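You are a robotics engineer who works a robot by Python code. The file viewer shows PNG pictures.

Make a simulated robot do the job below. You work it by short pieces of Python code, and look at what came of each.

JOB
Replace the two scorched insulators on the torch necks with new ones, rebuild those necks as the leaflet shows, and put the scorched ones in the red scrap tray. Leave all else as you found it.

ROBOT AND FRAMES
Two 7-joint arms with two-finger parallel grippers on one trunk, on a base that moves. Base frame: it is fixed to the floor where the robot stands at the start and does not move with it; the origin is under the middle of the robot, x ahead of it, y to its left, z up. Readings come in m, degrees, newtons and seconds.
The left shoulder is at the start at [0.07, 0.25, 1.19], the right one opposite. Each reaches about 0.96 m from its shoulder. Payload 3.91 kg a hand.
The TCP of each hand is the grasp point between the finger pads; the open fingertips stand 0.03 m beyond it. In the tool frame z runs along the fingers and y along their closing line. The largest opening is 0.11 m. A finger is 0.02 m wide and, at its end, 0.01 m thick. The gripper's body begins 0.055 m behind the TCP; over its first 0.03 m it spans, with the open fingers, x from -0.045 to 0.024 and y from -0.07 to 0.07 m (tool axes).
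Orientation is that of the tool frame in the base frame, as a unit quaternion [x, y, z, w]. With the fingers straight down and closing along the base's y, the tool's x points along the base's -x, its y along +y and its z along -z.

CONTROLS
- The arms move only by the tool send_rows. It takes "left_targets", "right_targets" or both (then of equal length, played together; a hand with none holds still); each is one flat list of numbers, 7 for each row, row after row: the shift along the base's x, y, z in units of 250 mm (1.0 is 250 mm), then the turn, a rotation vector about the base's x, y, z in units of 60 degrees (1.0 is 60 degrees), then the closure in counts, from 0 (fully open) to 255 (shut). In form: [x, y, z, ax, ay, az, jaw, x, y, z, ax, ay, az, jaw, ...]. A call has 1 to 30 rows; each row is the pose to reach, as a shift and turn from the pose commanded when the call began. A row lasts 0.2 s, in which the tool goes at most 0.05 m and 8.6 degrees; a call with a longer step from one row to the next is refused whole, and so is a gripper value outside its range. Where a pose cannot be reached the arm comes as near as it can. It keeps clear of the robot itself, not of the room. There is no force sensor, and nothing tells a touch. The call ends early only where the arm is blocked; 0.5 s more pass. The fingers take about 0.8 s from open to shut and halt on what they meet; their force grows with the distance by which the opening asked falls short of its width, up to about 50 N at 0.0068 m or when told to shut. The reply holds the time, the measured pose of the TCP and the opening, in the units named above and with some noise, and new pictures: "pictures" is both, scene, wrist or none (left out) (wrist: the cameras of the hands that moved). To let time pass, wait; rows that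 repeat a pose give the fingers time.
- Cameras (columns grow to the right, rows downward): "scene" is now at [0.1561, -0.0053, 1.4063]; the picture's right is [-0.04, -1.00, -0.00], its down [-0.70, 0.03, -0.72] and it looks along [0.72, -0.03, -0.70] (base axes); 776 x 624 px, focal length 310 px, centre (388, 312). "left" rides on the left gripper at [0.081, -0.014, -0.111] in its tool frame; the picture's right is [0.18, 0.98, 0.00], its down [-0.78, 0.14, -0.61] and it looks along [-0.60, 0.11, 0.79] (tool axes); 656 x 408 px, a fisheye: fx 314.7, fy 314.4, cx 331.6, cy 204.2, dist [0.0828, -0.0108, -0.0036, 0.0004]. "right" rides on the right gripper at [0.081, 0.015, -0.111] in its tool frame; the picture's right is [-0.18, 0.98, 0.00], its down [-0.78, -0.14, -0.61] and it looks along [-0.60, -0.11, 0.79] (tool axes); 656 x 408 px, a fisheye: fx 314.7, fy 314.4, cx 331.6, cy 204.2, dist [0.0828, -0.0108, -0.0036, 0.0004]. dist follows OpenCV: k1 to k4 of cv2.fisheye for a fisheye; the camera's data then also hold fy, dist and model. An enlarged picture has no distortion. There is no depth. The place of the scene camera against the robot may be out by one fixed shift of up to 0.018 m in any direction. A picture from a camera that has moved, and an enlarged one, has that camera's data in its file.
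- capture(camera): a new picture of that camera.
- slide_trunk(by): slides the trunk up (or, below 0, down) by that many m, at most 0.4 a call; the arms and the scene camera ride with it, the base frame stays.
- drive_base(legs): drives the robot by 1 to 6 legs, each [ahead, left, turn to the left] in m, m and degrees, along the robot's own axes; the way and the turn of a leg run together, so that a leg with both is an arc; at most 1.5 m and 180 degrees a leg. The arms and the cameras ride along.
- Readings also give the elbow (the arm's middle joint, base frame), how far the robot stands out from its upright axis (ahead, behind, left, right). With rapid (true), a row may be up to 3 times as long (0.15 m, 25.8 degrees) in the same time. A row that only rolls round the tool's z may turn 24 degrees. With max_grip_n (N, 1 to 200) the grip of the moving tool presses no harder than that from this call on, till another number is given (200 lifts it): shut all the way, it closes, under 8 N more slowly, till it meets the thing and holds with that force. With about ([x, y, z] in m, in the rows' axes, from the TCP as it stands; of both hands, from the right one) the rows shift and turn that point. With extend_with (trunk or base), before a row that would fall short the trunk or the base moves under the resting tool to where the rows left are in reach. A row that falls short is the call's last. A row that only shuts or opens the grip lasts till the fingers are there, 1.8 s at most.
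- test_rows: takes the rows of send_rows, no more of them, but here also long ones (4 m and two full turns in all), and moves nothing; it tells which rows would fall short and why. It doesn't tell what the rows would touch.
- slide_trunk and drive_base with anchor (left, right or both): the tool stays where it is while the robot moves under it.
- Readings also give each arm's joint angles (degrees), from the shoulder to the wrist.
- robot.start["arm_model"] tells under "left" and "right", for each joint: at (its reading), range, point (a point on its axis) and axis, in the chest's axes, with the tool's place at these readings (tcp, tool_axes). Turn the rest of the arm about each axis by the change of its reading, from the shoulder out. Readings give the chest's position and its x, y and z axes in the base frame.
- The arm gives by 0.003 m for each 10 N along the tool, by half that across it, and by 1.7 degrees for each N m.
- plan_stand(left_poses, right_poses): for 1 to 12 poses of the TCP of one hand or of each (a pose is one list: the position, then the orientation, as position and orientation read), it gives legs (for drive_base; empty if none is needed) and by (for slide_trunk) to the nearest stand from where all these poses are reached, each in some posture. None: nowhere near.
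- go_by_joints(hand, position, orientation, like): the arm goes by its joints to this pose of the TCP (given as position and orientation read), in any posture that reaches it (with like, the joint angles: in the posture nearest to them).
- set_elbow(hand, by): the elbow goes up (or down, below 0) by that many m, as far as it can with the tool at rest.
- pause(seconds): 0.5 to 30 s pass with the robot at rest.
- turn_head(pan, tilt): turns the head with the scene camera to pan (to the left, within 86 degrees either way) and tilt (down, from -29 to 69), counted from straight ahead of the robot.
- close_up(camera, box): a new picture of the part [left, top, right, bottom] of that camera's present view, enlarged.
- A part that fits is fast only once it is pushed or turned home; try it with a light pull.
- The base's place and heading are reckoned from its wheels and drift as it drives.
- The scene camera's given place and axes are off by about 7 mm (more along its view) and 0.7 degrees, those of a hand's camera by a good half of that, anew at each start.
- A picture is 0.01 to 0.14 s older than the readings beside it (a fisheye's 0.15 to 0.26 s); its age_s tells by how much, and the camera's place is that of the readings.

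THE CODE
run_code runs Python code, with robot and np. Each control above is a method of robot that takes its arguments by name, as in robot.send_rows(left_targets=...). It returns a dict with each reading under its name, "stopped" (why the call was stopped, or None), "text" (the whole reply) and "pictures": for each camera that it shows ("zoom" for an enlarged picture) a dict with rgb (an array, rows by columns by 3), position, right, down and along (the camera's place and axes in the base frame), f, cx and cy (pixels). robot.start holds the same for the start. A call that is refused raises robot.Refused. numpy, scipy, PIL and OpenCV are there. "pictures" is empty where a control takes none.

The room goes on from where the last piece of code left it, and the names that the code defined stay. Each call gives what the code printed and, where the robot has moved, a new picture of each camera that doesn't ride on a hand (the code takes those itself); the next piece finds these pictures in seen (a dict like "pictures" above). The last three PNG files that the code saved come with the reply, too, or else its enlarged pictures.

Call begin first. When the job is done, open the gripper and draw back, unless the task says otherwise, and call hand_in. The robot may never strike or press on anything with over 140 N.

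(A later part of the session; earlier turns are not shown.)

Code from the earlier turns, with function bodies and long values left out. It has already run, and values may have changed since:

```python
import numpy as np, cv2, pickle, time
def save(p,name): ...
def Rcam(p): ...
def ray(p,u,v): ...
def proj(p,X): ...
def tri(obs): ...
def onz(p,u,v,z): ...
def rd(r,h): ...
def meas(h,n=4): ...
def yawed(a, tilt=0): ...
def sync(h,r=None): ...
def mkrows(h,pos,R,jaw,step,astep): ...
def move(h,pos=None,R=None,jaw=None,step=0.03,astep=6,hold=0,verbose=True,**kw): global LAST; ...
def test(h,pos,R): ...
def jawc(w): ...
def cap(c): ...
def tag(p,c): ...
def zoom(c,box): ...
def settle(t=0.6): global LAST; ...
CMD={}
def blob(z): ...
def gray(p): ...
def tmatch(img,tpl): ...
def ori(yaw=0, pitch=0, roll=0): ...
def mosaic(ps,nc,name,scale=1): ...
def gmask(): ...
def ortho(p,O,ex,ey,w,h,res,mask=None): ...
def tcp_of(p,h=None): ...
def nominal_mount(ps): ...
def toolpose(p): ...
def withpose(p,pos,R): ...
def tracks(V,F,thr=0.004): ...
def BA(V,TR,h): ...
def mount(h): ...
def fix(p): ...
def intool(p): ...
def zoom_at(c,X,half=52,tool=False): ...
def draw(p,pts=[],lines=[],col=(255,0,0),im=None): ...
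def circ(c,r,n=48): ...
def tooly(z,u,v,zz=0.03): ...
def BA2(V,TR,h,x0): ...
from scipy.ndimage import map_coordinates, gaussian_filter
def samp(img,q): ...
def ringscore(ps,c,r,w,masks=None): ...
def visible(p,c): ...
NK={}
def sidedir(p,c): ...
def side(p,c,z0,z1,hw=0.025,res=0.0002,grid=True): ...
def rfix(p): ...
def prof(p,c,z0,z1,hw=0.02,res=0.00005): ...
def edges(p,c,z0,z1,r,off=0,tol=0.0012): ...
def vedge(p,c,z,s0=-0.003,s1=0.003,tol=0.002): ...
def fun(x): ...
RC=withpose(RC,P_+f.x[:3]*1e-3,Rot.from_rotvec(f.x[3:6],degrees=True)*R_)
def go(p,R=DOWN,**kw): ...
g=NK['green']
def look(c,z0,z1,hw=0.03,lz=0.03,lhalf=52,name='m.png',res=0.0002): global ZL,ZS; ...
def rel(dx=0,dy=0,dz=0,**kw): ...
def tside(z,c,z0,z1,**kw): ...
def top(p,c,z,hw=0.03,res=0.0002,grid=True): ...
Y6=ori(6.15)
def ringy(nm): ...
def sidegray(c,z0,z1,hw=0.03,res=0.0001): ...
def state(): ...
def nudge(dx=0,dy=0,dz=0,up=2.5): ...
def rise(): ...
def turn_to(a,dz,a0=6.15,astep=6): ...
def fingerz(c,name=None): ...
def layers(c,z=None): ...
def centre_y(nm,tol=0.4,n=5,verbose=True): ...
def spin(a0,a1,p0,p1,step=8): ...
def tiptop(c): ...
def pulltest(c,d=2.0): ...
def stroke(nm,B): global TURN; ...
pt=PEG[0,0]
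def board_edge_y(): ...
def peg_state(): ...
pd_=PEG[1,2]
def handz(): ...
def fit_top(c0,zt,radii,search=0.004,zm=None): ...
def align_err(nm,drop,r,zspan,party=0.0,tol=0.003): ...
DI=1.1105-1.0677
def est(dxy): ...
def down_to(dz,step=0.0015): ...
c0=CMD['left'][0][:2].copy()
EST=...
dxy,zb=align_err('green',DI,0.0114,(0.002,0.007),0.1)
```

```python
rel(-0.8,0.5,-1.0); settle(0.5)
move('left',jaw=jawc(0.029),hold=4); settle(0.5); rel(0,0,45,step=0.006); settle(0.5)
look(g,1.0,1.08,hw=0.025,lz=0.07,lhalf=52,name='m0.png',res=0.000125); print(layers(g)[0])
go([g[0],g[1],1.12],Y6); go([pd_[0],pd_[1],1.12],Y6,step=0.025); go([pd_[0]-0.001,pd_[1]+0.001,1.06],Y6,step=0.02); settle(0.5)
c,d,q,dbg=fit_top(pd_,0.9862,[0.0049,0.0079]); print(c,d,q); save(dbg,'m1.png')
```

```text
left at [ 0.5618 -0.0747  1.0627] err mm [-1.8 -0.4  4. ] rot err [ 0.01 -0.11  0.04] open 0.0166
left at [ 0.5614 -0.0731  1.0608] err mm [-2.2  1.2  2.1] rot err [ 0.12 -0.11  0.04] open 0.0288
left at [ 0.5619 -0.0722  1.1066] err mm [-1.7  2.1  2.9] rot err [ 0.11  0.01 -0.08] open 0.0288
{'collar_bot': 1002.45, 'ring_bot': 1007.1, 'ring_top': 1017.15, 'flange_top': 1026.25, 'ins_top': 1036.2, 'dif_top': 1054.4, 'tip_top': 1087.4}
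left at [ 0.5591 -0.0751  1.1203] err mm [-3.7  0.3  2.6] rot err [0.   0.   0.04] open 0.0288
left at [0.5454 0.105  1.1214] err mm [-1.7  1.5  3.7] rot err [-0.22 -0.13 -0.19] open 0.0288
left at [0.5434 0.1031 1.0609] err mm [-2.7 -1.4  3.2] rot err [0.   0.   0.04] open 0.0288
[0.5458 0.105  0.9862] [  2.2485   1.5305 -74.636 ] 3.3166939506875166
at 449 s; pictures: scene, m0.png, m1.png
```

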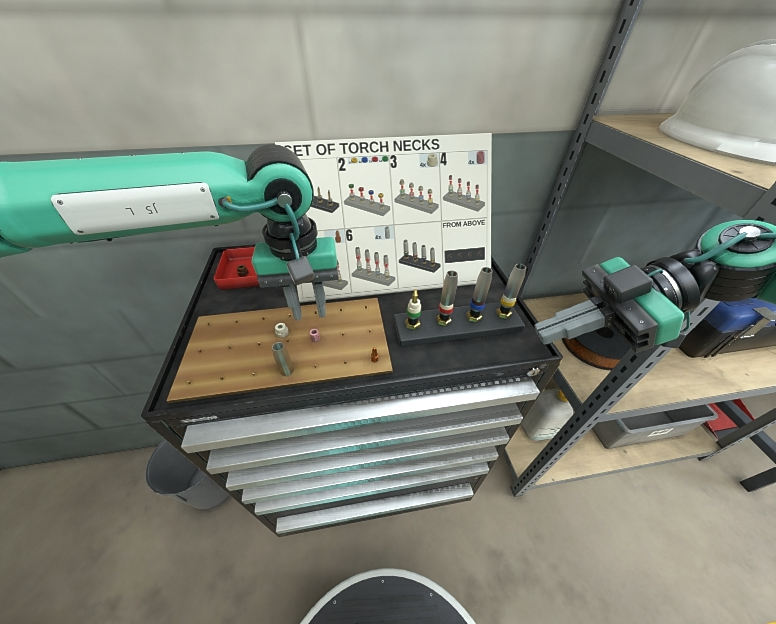

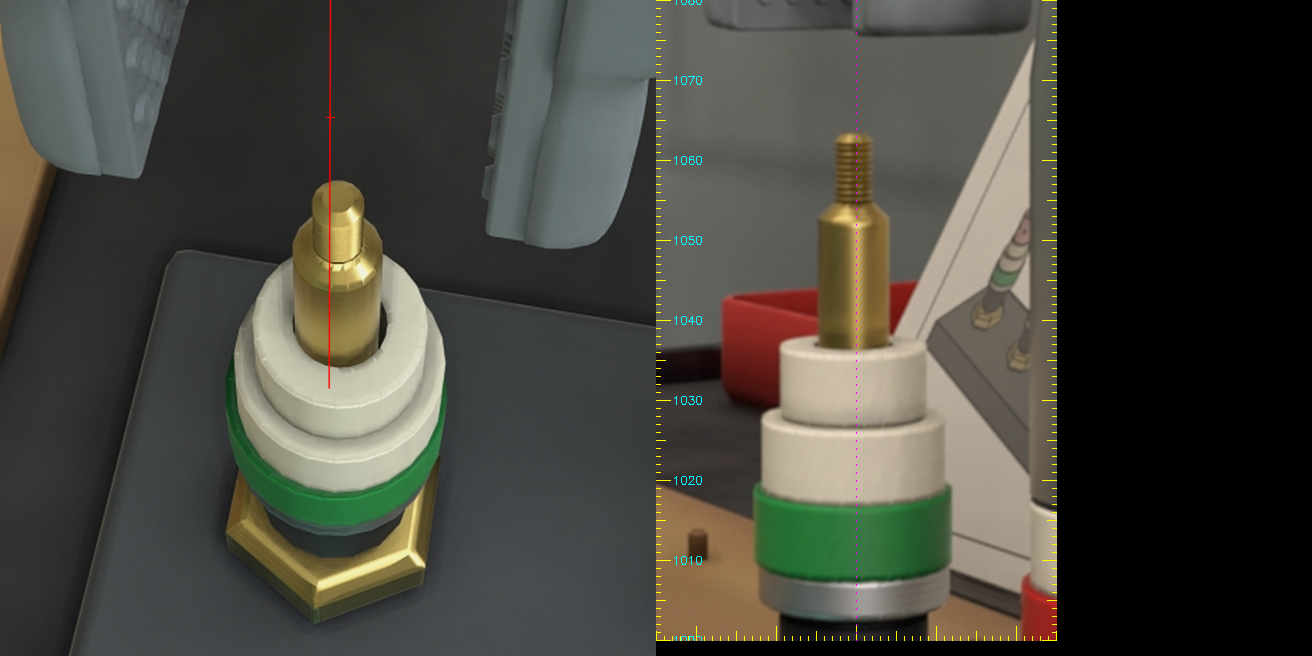

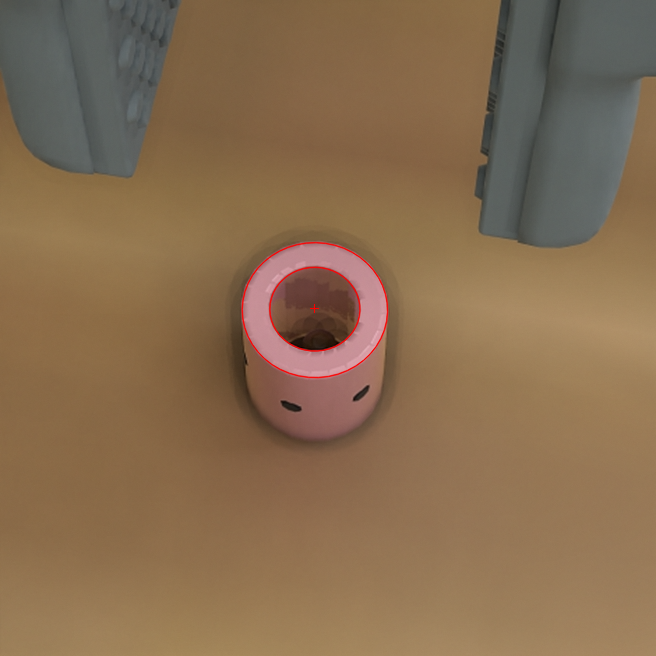

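```python
def pick_top(c,zt,radii,ztcp,grip,tolx=1.3,toly=0.8):
    go([c[0],c[1],ztcp+0.022],Y6,step=0.012); settle(0.5)
    c,d,q,dbg=fit_top(c,zt,radii); print(c,d,q); assert q>2,'not found'
    t=toolpose(cap('left'))[0]
    rel(d[0]*0.7,d[1]*0.7,-22-0.5*(t[2]-ztcp-0.022)*1000,step=0.005); settle(0.5)
    for i in range(4):
        c,d,q,dbg=fit_top(c,zt,radii); print(c,d,q); assert q>1.6,'not found'
        if abs(d[0])<tolx and abs(d[1])<toly: break
        nudge(d[0]*0.6,d[1]*0.6,0)
    move('left',jaw=255,hold=4,max_grip_n=grip); settle(0.5)
    return c
c=pick_top(c,0.9862,[0.0049,0.0079],1.0055,15)
t=toolpose(cap('left'))[0]; DD=t[2]-0.9682; print('drop',DD)
look(c,0.96,1.02,hw=0.02,lz=0.04,lhalf=52,name='m0.png',res=0.0001)
rel(0,0,25,step=0.004); go([c[0],c[1],1.125],Y6,step=0.02); go([g[0],g[1],1.125],Y6,step=0.02); go([g[0],g[1],1.0675+DD],Y6,step=0.005); settle(0.6)
look(g,1.02,1.10,hw=0.025,lz=0.05,lhalf=52,name='m1.png',res=0.000125)
EST=[]; dxy,zb=align_err('green',DD,0.0079,(0.0012,0.0045),0.0); est(dxy)
```

```text
left at [0.5449 0.1048 1.0259] err mm [-2.4  0.3  0.7] rot err [ 0.01 -0.11  0.04] open 0.0288
[0.546  0.1047 0.9862] [  1.2759  -0.0143 -40.251 ] 2.7547237116318914
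left at [0.5455 0.1049 1.0055] err mm [-2.7  0.4  1.8] rot err [0.   0.   0.04] open 0.0288
[0.5455 0.1048 0.9862] [ -0.6641  -0.888  -19.3847] 2.8437244210021735
[0.5456 0.1054 0.9862] [ -0.102   -0.7269 -19.2379] 2.6939558799013423
left at [0.5454 0.1059 1.006 ] err mm [-2.4  1.9  2.3] rot err [0.   0.   0.04] open 0.0143
drop 0.03722077644393185
left at [0.5446 0.1052 1.0309] err mm [-3.2  1.2  2.2] rot err [0.   0.   0.04] open 0.0143
left at [0.545  0.1041 1.1242] err mm [-2.1 -0.8  1.5] rot err [0.   0.   0.04] open 0.0143
left at [ 0.5605 -0.0753  1.1237] err mm [-2.3  0.1  1. ] rot err [0.   0.   0.04] open 0.0143
left at [ 0.5598 -0.0755  1.1042] err mm [-3.  -0.1  1.8] rot err [0.   0.   0.04] open 0.0143
  s -0.15 (w 15.9, ref w 18.5) ytool 1.02 -> dxy [0.31 1.06] bottom 1068.0
at 465 s; pictures: scene, m0.png, m1.png
```

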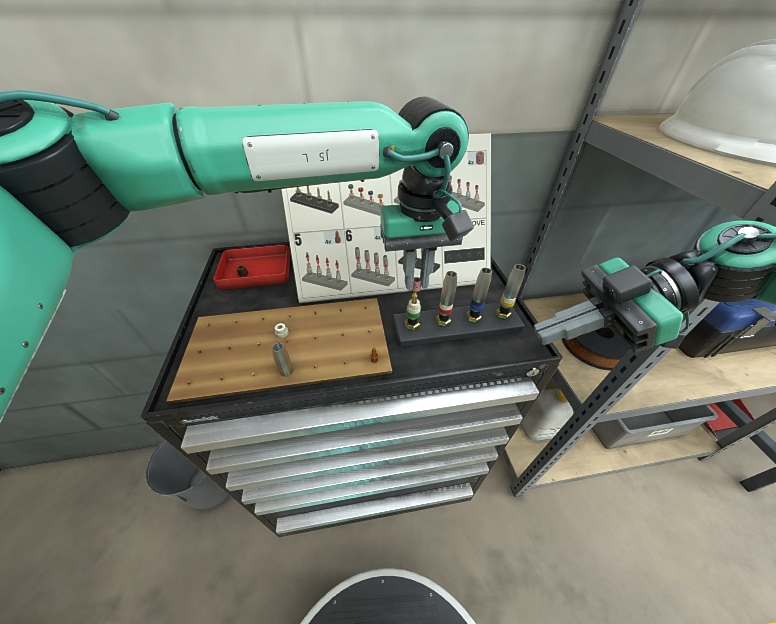

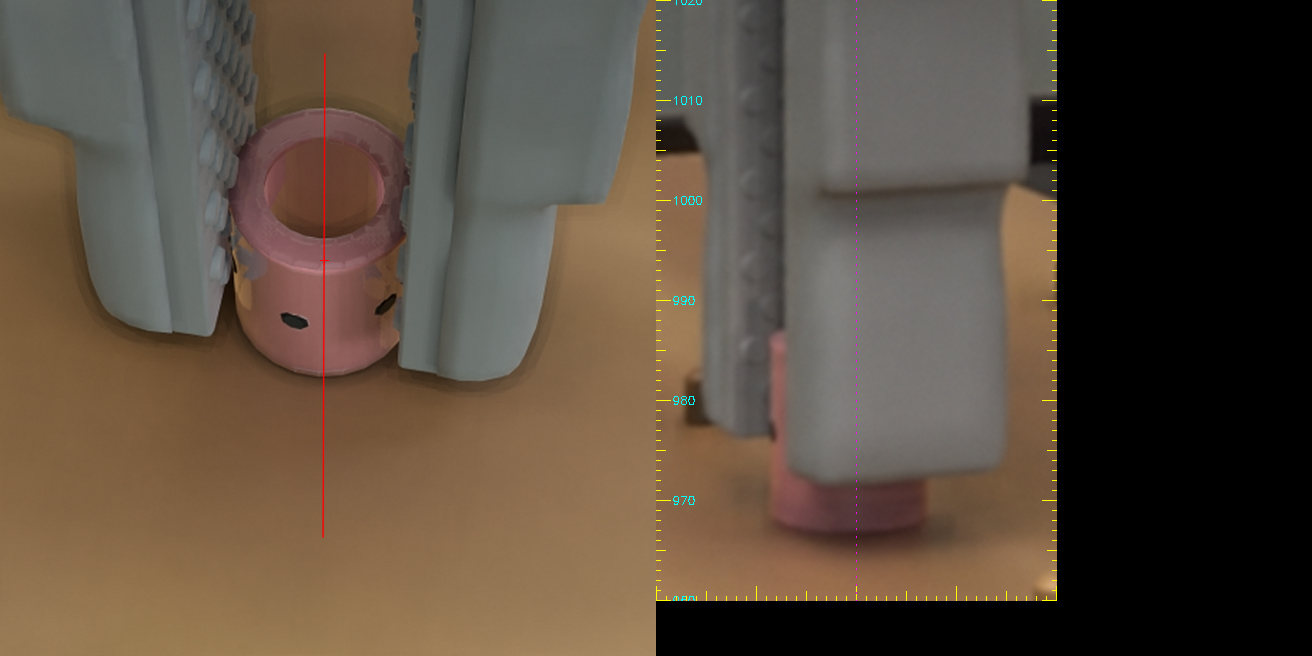

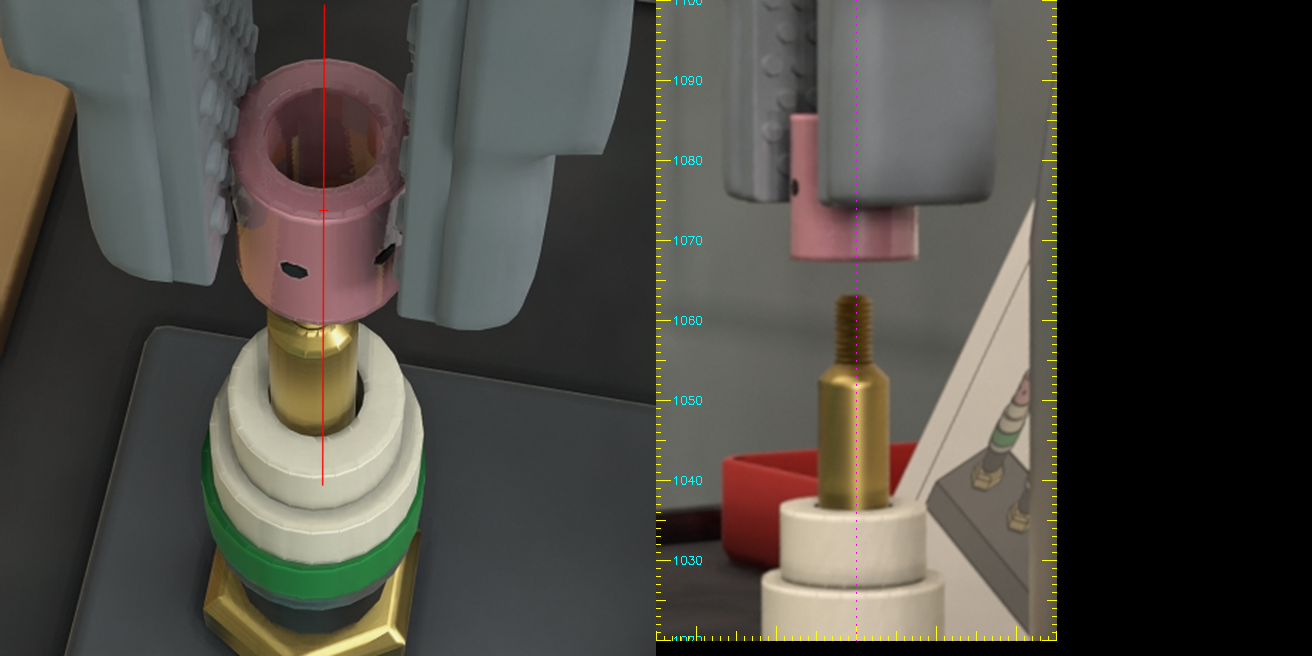

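```python
for dz in (5,4,3):
    down_to(dz,step=0.002); settle(0.5); dxy,zb=align_err('green',DD,0.0079,(0.0012,0.0045),0.0); est(dxy)
down_to(8); settle(0.5); dxy,zb=align_err('green',DD,0.0079,(0.0012,0.0045),0.0)
look(g,1.02,1.10,hw=0.025,lz=0.05,lhalf=52,name='m0.png',res=0.000125)
assert zb<1.0505
down_to((zb-1.0368)*1000+0.5); settle(0.5)
look(g,1.02,1.10,hw=0.025,lz=0.05,lhalf=52,name='m1.png',res=0.000125)
```

```text
left at [ 0.561  -0.0745  1.0993] err mm [-2.1 -0.2  1.9] rot err [-0.11 -0.01 -0.08] open 0.0143
  s 0.15 (w 15.8, ref w 18.5) ytool -0.96 -> dxy [-0.28 -1.  ] bottom 1061.5
left at [ 0.5608 -0.0752  1.0957] err mm [-2.1 -0.4  2.3] rot err [-0.11 -0.01 -0.08] open 0.0143
  s -0.45 (w 15.8, ref w 18.6) ytool -0.19 -> dxy [-0.6  -0.25] bottom 1058.6
left at [ 0.5603 -0.0752  1.0923] err mm [-2.4 -0.3  1.9] rot err [ 0.    0.   -0.08] open 0.0143
  s -0.17 (w 15.9, ref w 18.5) ytool -0.24 -> dxy [-0.31 -0.27] bottom 1055.3
left at [ 0.5603 -0.0754  1.0826] err mm [-2.4 -0.4  0.2] rot err [0.   0.   0.04] open 0.0143
  s 0.50 (w 15.8, ref w 18.6) ytool -0.58 -> dxy [ 0.3  -0.55] bottom 1046.4
left at [ 0.5595 -0.0746  1.0742] err mm [-3.2  0.4  1.9] rot err [ 0.01 -0.11  0.04] open 0.0143
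at 473 s; pictures: scene, m0.png, m1.png
```

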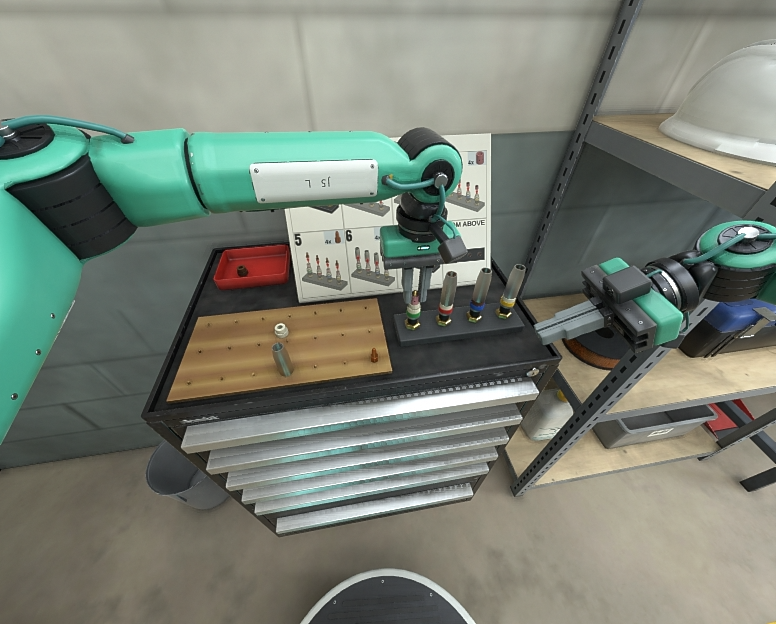

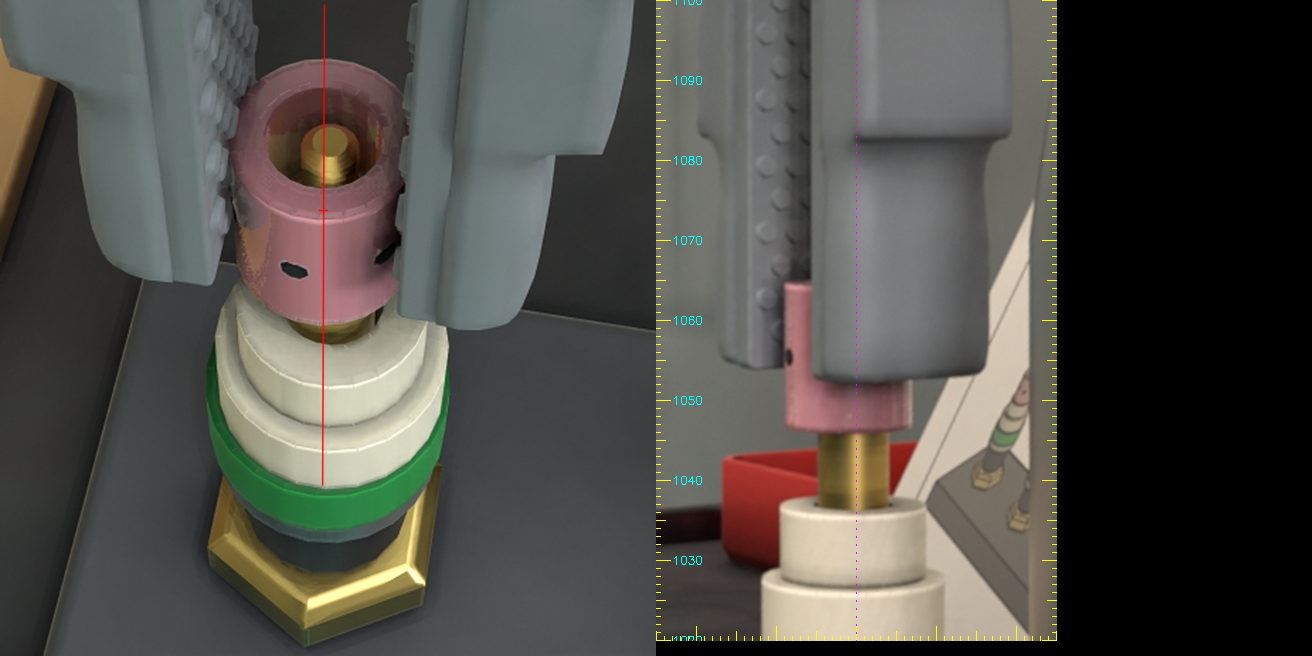

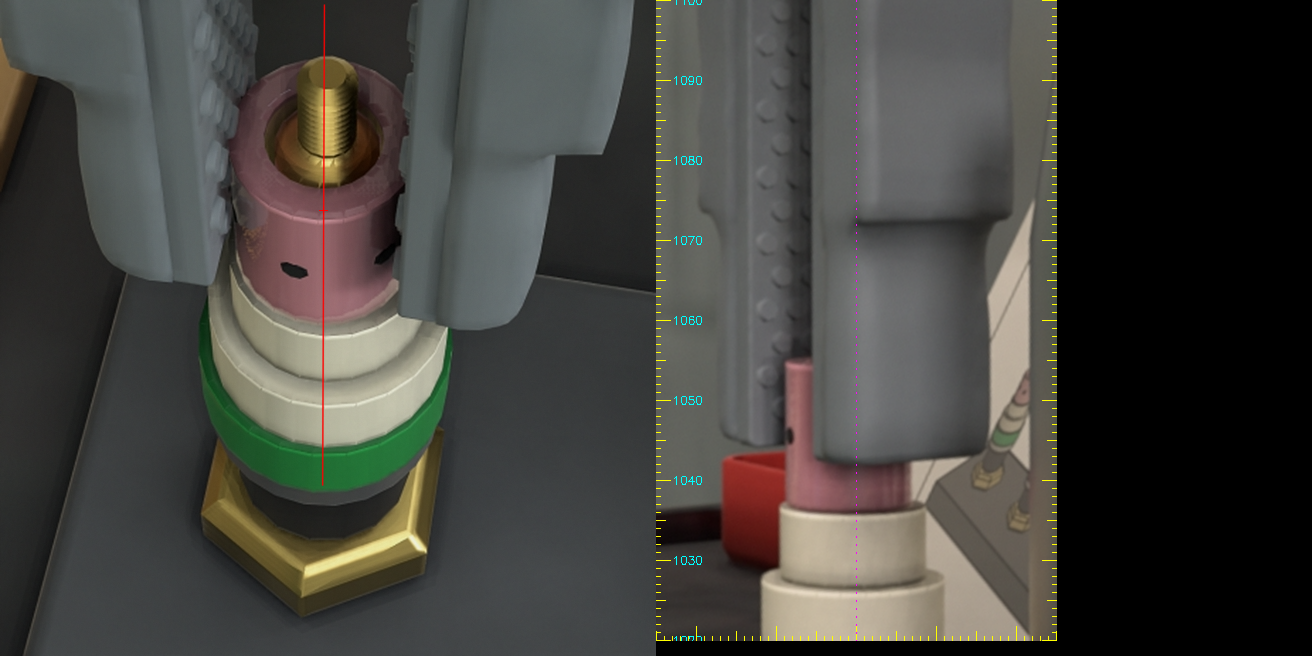

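```python
move('left',jaw=jawc(0.026),hold=4); settle(0.5); rel(0,0,45,step=0.006)
go([pt[0],pt[1],1.12],Y6,step=0.025); go([pt[0],pt[1],1.04],Y6,step=0.015); settle(0.6)
def tip_y(c,z0=0.984,z1=0.992):
    z=zoom_at('left',[c[0],c[1],(z0+z1)/2],half=52); p=fix(z); t,R=toolpose(z)
    ed=edges(p,c,z0,z1,0.0042,tol=0.0018); X=np.array([c[0],c[1],(z0+z1)/2])+sidedir(p,c)*ed.mean()
    return R.inv().apply(X-t)[1]*1000,np.diff(ed)[0]*1000
c,d,q,dbg=fit_top(pt,0.9992,[0.0021],search=0.003); print(c,d,q,tip_y(pt)); save(dbg,'m1.png')
look(pt,0.96,1.02,hw=0.02,lz=0.05,lhalf=52,name='m0.png',res=0.0001)
```

```text
left at [ 0.5594 -0.0767  1.0733] err mm [-3.3 -1.7  1. ] rot err [ 0.01 -0.11  0.04] open 0.0261
left at [ 0.5602 -0.0747  1.1191] err mm [-2.5  0.3  1.8] rot err [ 0.01 -0.11  0.04] open 0.0261
left at [ 0.4892 -0.0019  1.1193] err mm [-4.7 -0.6  1.6] rot err [-0.1  -0.23  0.04] open 0.0261
left at [ 0.4899 -0.0013  1.0377] err mm [-4.  0.  0.] rot err [ 0.    0.   -0.08] open 0.0261
[ 0.4923 -0.0019  0.9992] [  1.4014  -1.305  -39.3485] 3.2030846713203167 (np.float64(-1.3687008485916288), np.float64(8.19999999999995))
at 481 s; pictures: scene, m1.png, m0.png
```

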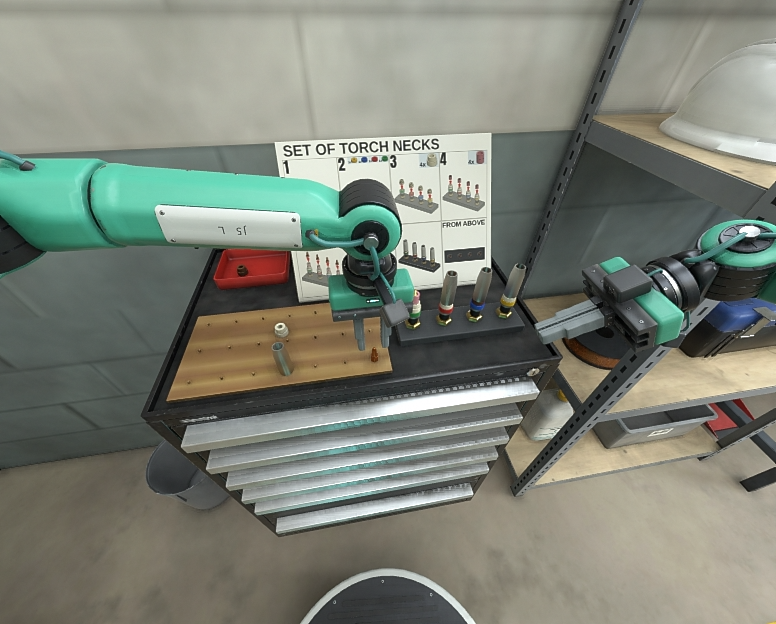

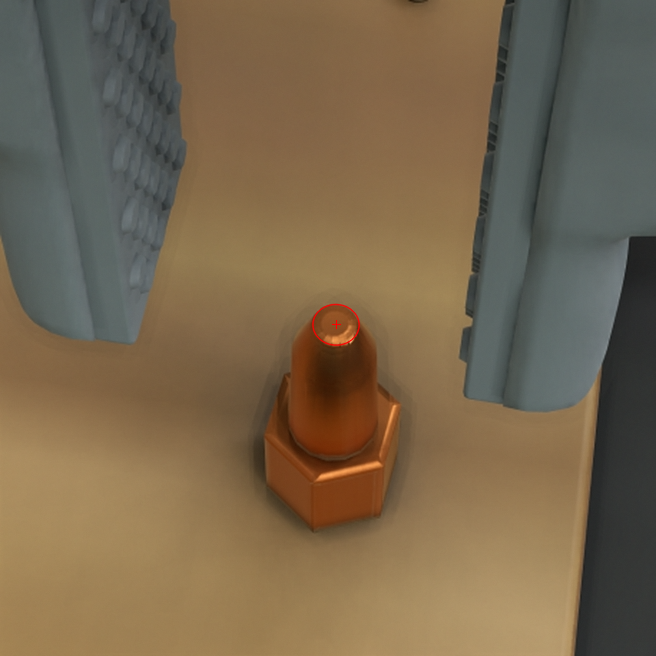

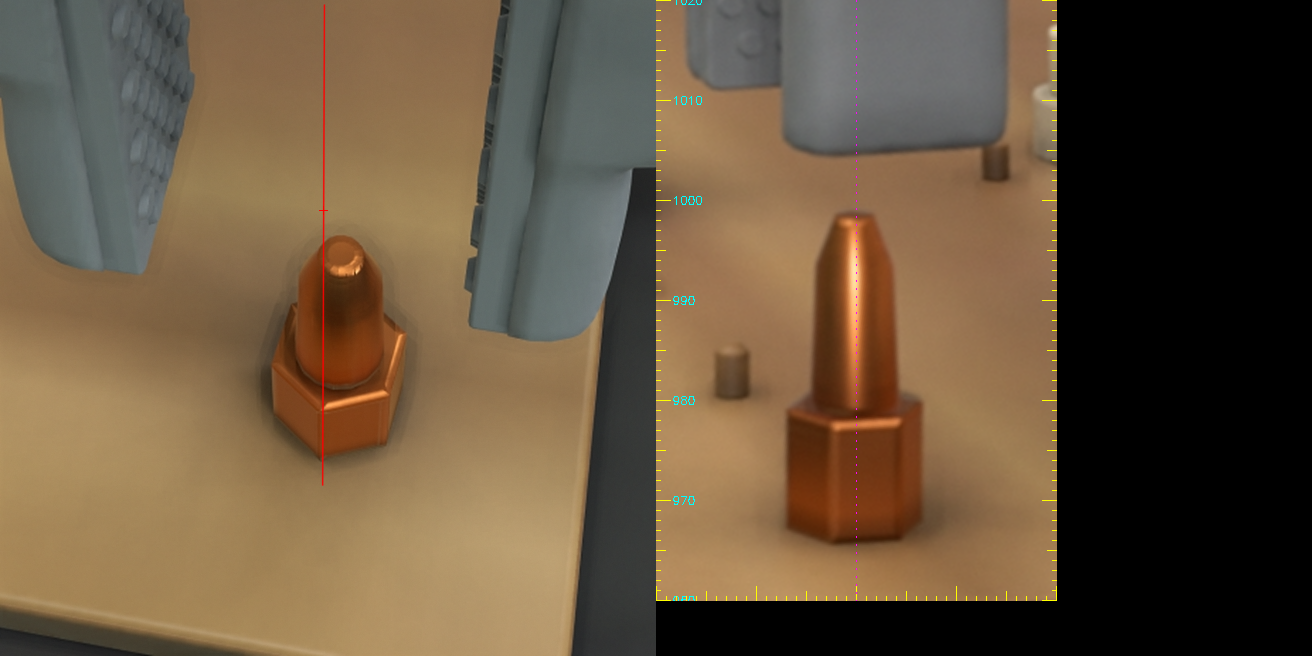

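```python
def pick_tip():
    for i in range(5):
        c,d,q,dbg=fit_top(pt,0.9992,[0.0021],search=0.003); ty=tip_y(pt); print(c,d,q,ty); assert q>1.8
        if abs(d[0])<0.7 and abs(ty[0])<0.5 and abs(d[2]+3)<1.0: break
        nudge(d[0]*0.6,ty[0]*0.6,(d[2]+3)*0.6)
    move('left',jaw=255,hold=4,max_grip_n=25); settle(0.5)
rel(1.2,-1.0,-36.5,step=0.006); settle(0.5)
pick_tip()
t=toolpose(cap('left'))[0]; DT=t[2]-0.9682; print('drop',DT)
look(pt,0.96,1.02,hw=0.02,lz=0.04,lhalf=52,name='m0.png',res=0.0001)
rel(0,0,12,step=0.002); go([pt[0],pt[1],1.12],Y6,step=0.02); go([g[0],g[1],1.12],Y6,step=0.02); go([g[0],g[1],1.069+DT],Y6,step=0.005); settle(0.6)
look(g,1.04,1.10,hw=0.02,lz=0.04,lhalf=52,name='m1.png',res=0.0001); print(toolpose(ZL)[0],ringy('green')[:2])
```

```text
left at [ 0.4928 -0.0024  1.0026] err mm [-2.3 -0.1  1.4] rot err [ 0.01 -0.11  0.04] open 0.0261
[ 0.4926 -0.0018  0.9992] [-0.1047  0.6224 -3.2615] 3.014668666176877 (np.float64(0.6440679059029247), np.float64(8.34999999999995))
[ 0.4925 -0.0017  0.9992] [-0.1157  0.5368 -5.2768] 3.020239896538862 (np.float64(0.49967054998222915), np.float64(8.399999999999949))
[ 0.4916 -0.0017  0.9992] [-1.1612 -0.9256 -2.1264] 3.4292671492042683 (np.float64(-0.5867172869534829), np.float64(8.399999999999949))
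[ 0.4916 -0.0018  0.9992] [ 0.4278 -0.4725 -2.6336] 3.349358374991787 (np.float64(-0.35092508903599423), np.float64(8.399999999999949))
left at [ 0.4911 -0.0015  1.0023] err mm [-3.2  0.5  2.1] rot err [ 0.23  0.01 -0.08] open 0.0122
drop 0.03461399758640282
left at [ 0.4913 -0.0018  1.0141] err mm [-3.   0.2  1.9] rot err [ 0.23  0.01 -0.08] open 0.0122
left at [ 0.4924 -0.0009  1.1189] err mm [-1.5  0.4  1.2] rot err [0.11 0.12 0.04] open 0.0122
left at [ 0.5598 -0.0737  1.1214] err mm [-3.   1.7  3.7] rot err [-0.22 -0.13 -0.08] open 0.0122
left at [ 0.5599 -0.0746  1.1039] err mm [-2.9  0.8  2.6] rot err [-0.22 -0.13 -0.08] open 0.0122
[ 0.5605 -0.0751  1.1034] (np.float64(0.04844260622325043), np.float64(23.150000000000663))
at 496 s; pictures: scene, m0.png, m1.png
```

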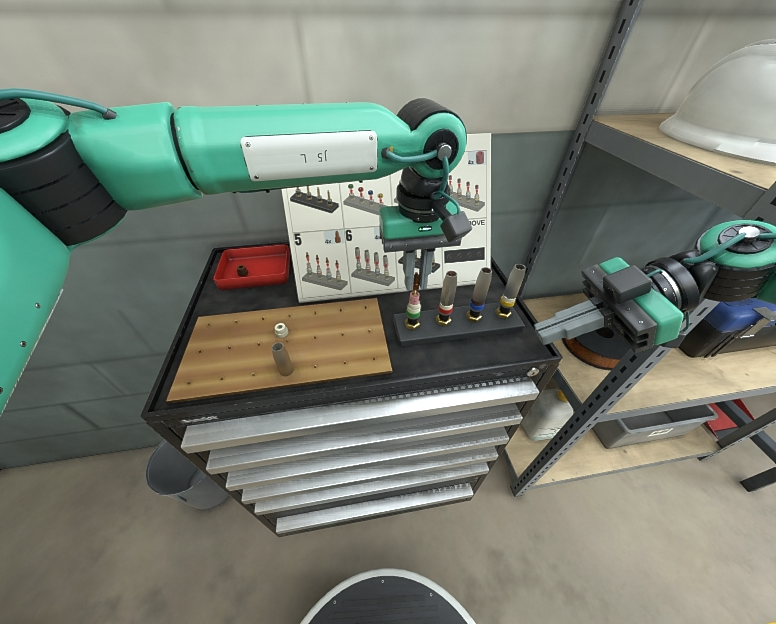

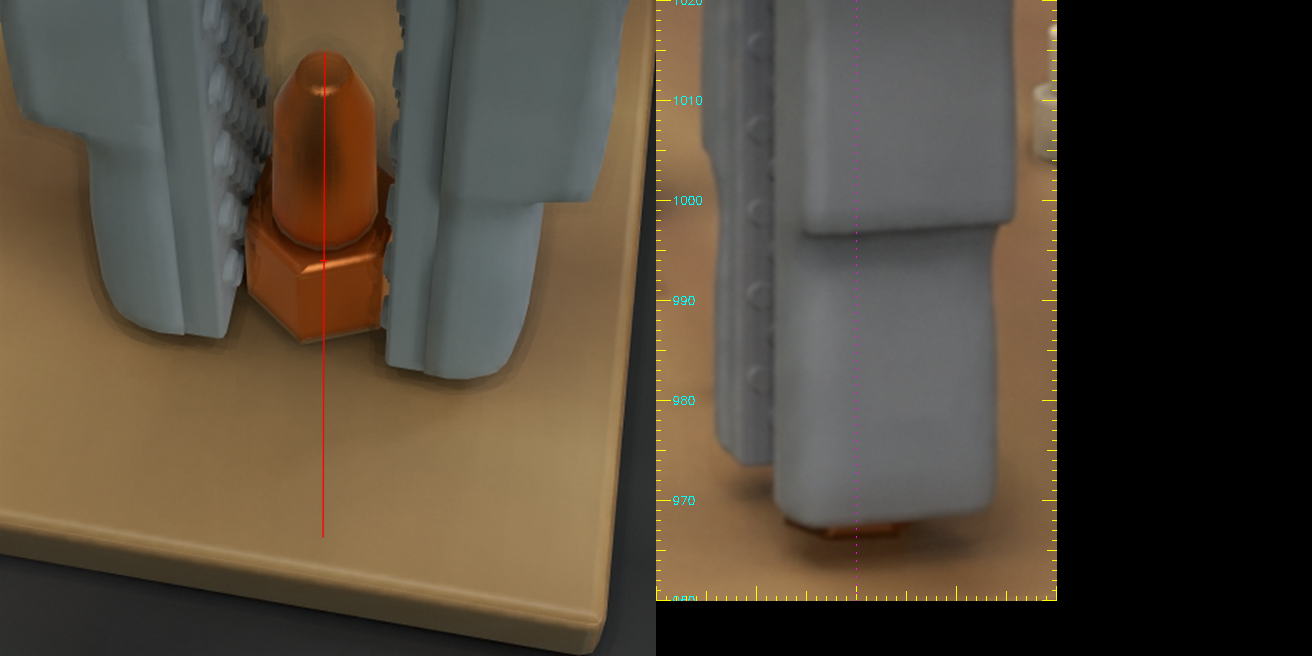

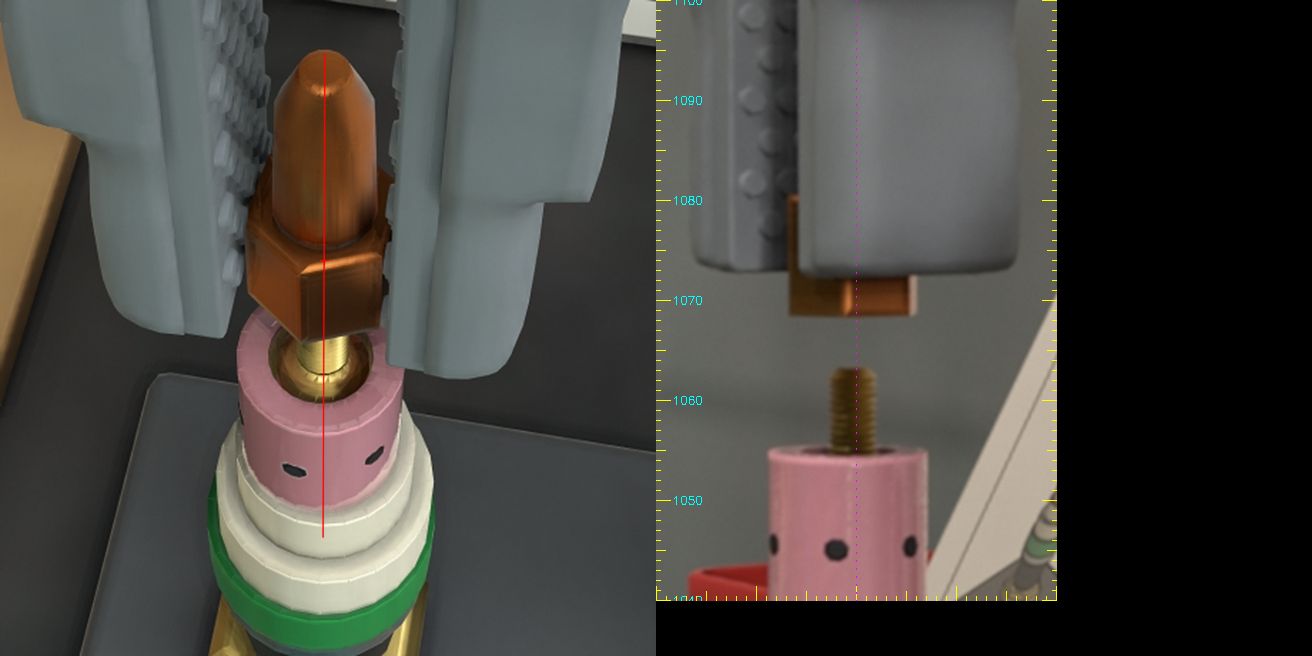

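```python
def ringy(nm):
    c=NK[nm]; z=zoom_at('left',[c[0],c[1],1.02],half=52); p=fix(z); t,R=toolpose(z)
    s,I=prof(p,c,1.010,1.017,hw=0.017); k=1 if nm=='green' else 2
    ch=(I[...,k]-I[...,0])/(I.sum(-1)+30)
    gq=np.median(gaussian_filter(ch,[0,2],order=[0,1]),0)
    m1=abs(s+0.0123)<0.003; m2=abs(s-0.0123)<0.003
    ed=np.array([s[m1][gq[m1].argmax()],s[m2][gq[m2].argmin()]])
    X=np.array([c[0],c[1],1.013])+sidedir(p,c)*ed.mean()
    return R.inv().apply(X-t)[1]*1000,np.diff(ed)[0]*1000,z
print(ringy('green')[:2])
DT=1.1032-1.0686
EST=[]; dxy,zb=align_err('green',DT,0.0064,(0.0012,0.003),0.0,tol=0.002); est(dxy)
down_to(3.8); settle(0.5); dxy,zb=align_err('green',DT,0.0064,(0.0012,0.003),0.0,tol=0.002); est(dxy)
look(g,1.04,1.10,hw=0.02,lz=0.04,lhalf=52,name='m0.png',res=0.0001)
if np.linalg.norm(dxy)<1.0:
    down_to(3.5,step=0.0012); settle(0.5)
    look(g,1.04,1.10,hw=0.02,lz=0.04,lhalf=52,name='m1.png',res=0.0001); dxy,zb=align_err('green',DT,0.0064,(0.0012,0.003),0.0,tol=0.002)
```

```text
(np.float64(0.3689614544009364), np.float64(25.10000000000072))
  s 0.35 (w 11.9, ref w 18.5) ytool 0.37 -> dxy [0.58 0.43] bottom 1068.8
left at [ 0.5613 -0.0739  1.0983] err mm [-2.1  1.1  0.8] rot err [-0.22 -0.13 -0.08] open 0.0122
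  s 0.50 (w 11.9, ref w 18.5) ytool -0.28 -> dxy [ 0.44 -0.24] bottom 1064.5
left at [ 0.5611 -0.0753  1.0948] err mm [-2.5 -0.2  0.8] rot err [-0.22 -0.13 -0.08] open 0.0122
  s 0.05 (w 11.9, ref w 18.5) ytool 0.00 -> dxy [0.06 0.01] bottom 1060.2
at 499 s; pictures: scene, m0.png, m1.png
```

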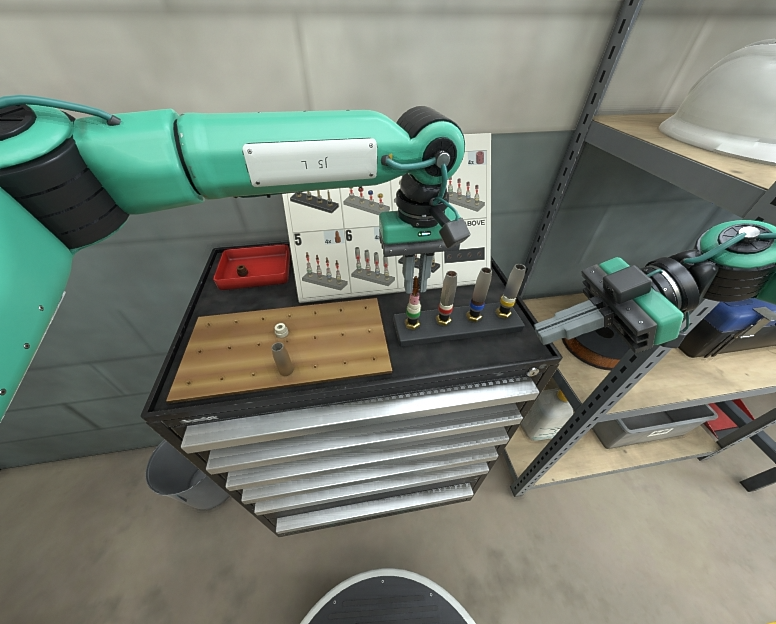

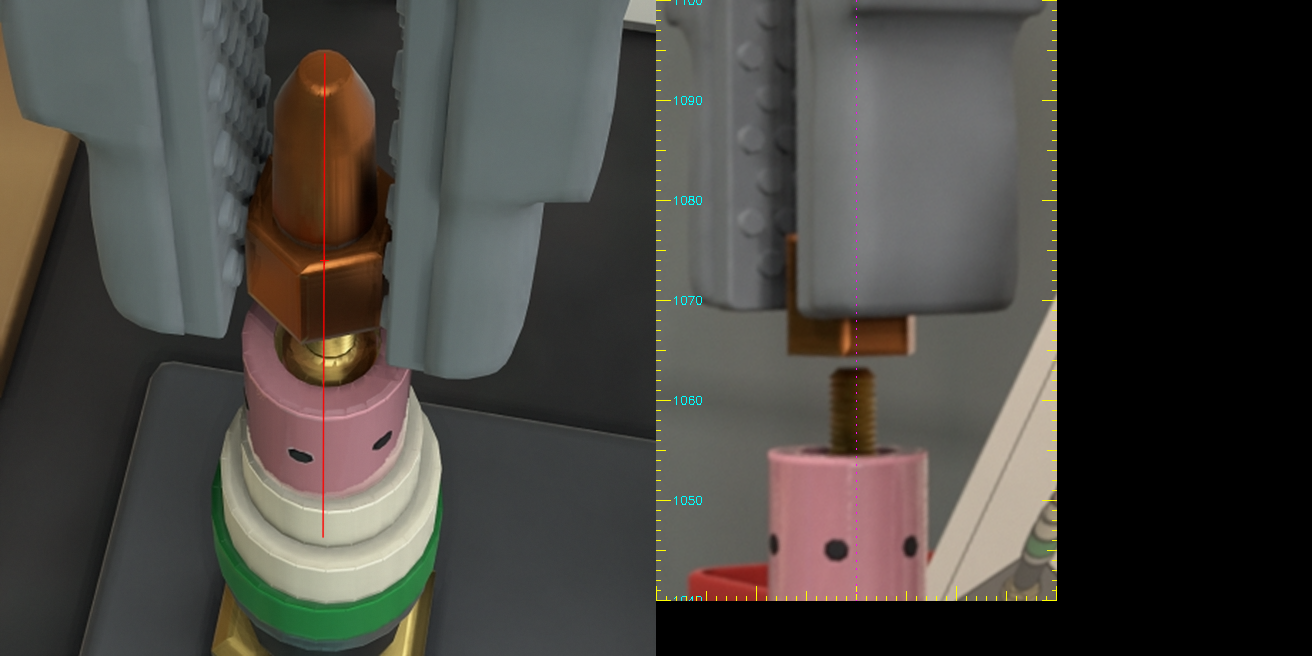

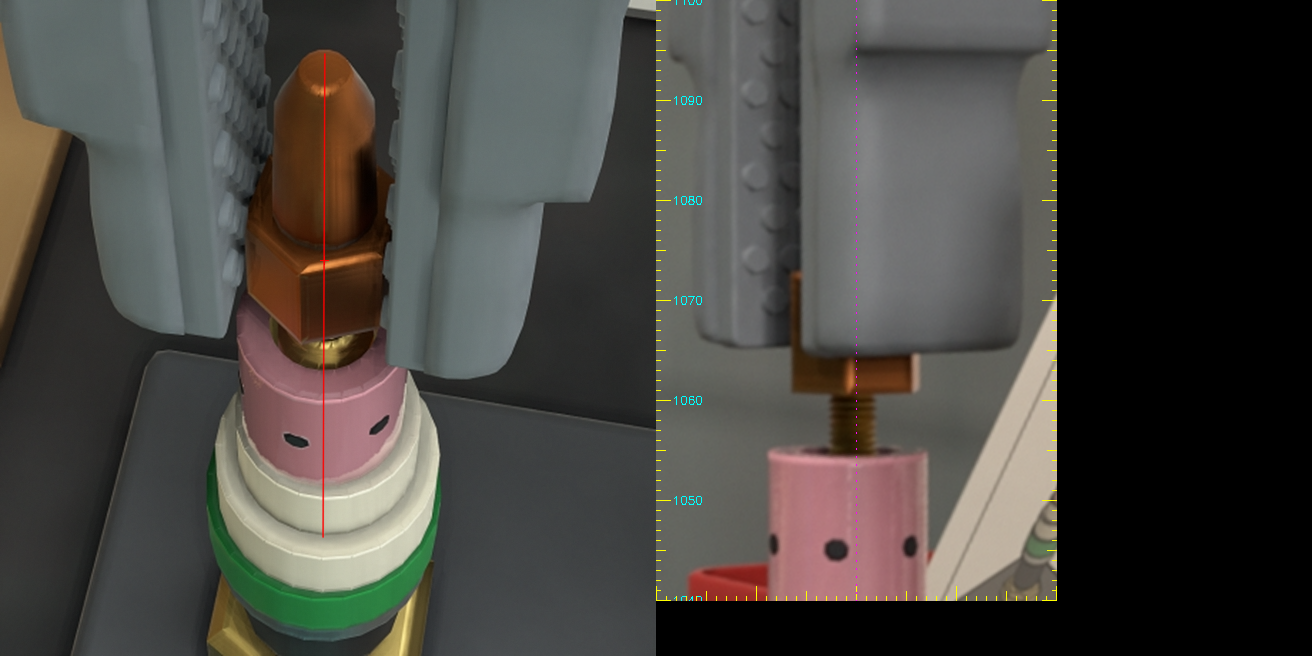

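```python
AXg=np.array([0.5635,-0.0751])
down_to(2.0,step=0.001); settle(0.5)
p=CMD['left'][0].copy(); q=np.r_[AXg,p[2]]
spin(6.15,261,p,q); settle(0.5); h0,_=tiptop(g); print('h',h0); ims=[fingerz(g)]
zc=CMD['left'][0][2]
for k in range(2):
    rel(0,0,-1.5,step=0.001); settle(0.5); h,_=tiptop(g); print('h',h,'cmd down',(zc-CMD['left'][0][2])*1000); ims.append(fingerz(g))
    if h0-h<(zc-CMD['left'][0][2])*1000-1.0: break
mosaic(ims,4,'m.png'); save(zoom_at('left',[0,0,0.04],tool=True)['rgb'][::-1,::-1],'z1.png')
```

```text
left at [ 0.5606 -0.0735  1.0923] err mm [-3.   1.6  0.3] rot err [-0.22 -0.13 -0.08] open 0.0122
h 3.8000000000130854
left at [ 0.5603 -0.0743  1.0915] err mm [-3.2  0.8  1. ] rot err [-0.22  0.26 -0.08] open 0.0122
h 2.8500000000106382 cmd down 1.5000000000000568
left at [ 0.5603 -0.0743  1.0915] err mm [-3.2  0.8  2.5] rot err [-0.22  0.26 -0.08] open 0.0122
h 2.950000000011073 cmd down 3.0000000000001137
at 511 s; pictures: scene, m.png, z1.png
```

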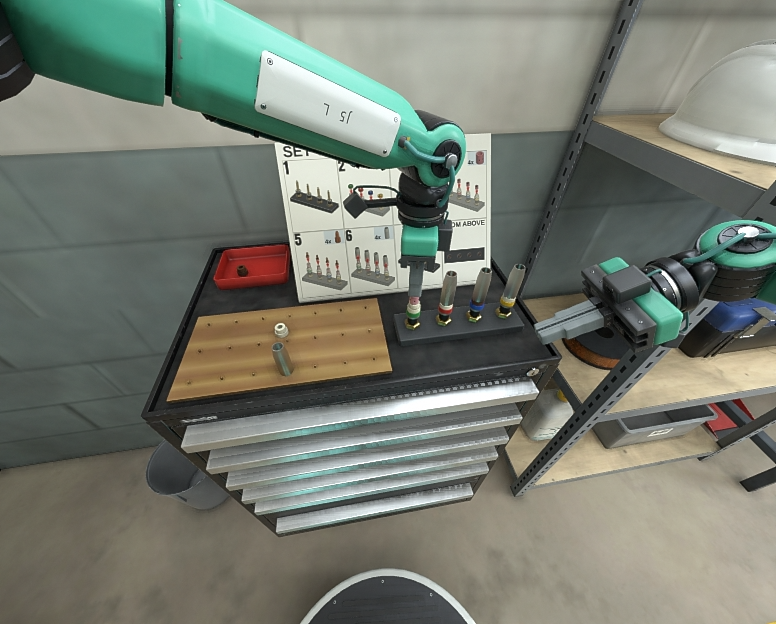

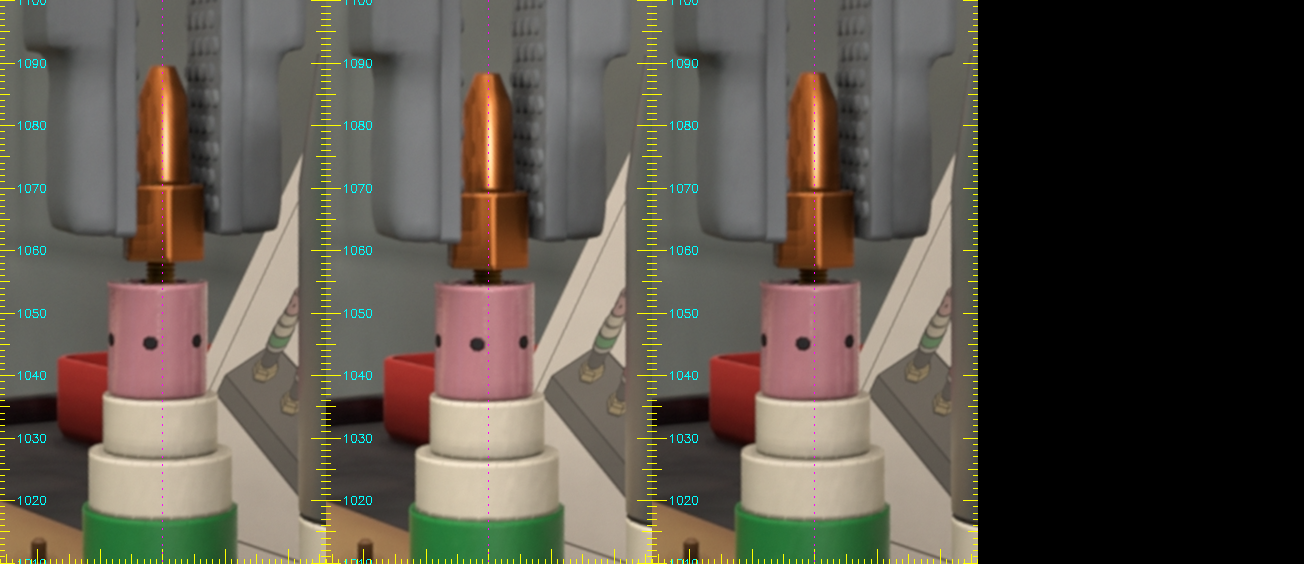

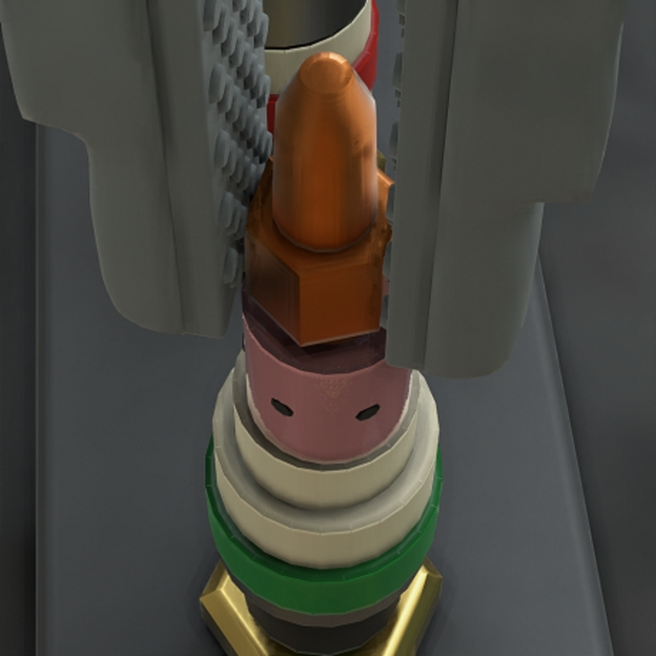

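```python
move('left',jaw=255,hold=2,max_grip_n=35,verbose=False)
p=CMD['left'][0].copy(); ZC0=p[2]+0.0021-0.0029   # commanded z with no load when h=0, for this grip height
spin(261,61,p,p-[0,0,0.0002]); settle(0.5); h,_=tiptop(g); print('h after 200',h); ims=[fingerz(g)]
spin(61,-39,CMD['left'][0].copy(),p-[0,0,0.0003]); settle(0.5); print(LAST['left_position']); ims.append(fingerz(g))
rel(0,0,3.5,step=0.001); settle(0.5); print(LAST['left_position']); ims.append(fingerz(g))
mosaic(ims,4,'m.png'); save(zoom_at('left',[0,0,0.04],tool=True)['rgb'][::-1,::-1],'z1.png')
```

```text
h after 200 2.4000000000096975
[0.562, -0.0756, 1.0907]
left at [ 0.562  -0.0756  1.0908] err mm [-1.5 -0.5 -1.4] rot err [-0.18  0.18 -0.15] open 0.0121
[0.562, -0.0756, 1.0908]
at 523 s; pictures: scene, m.png, z1.png
```

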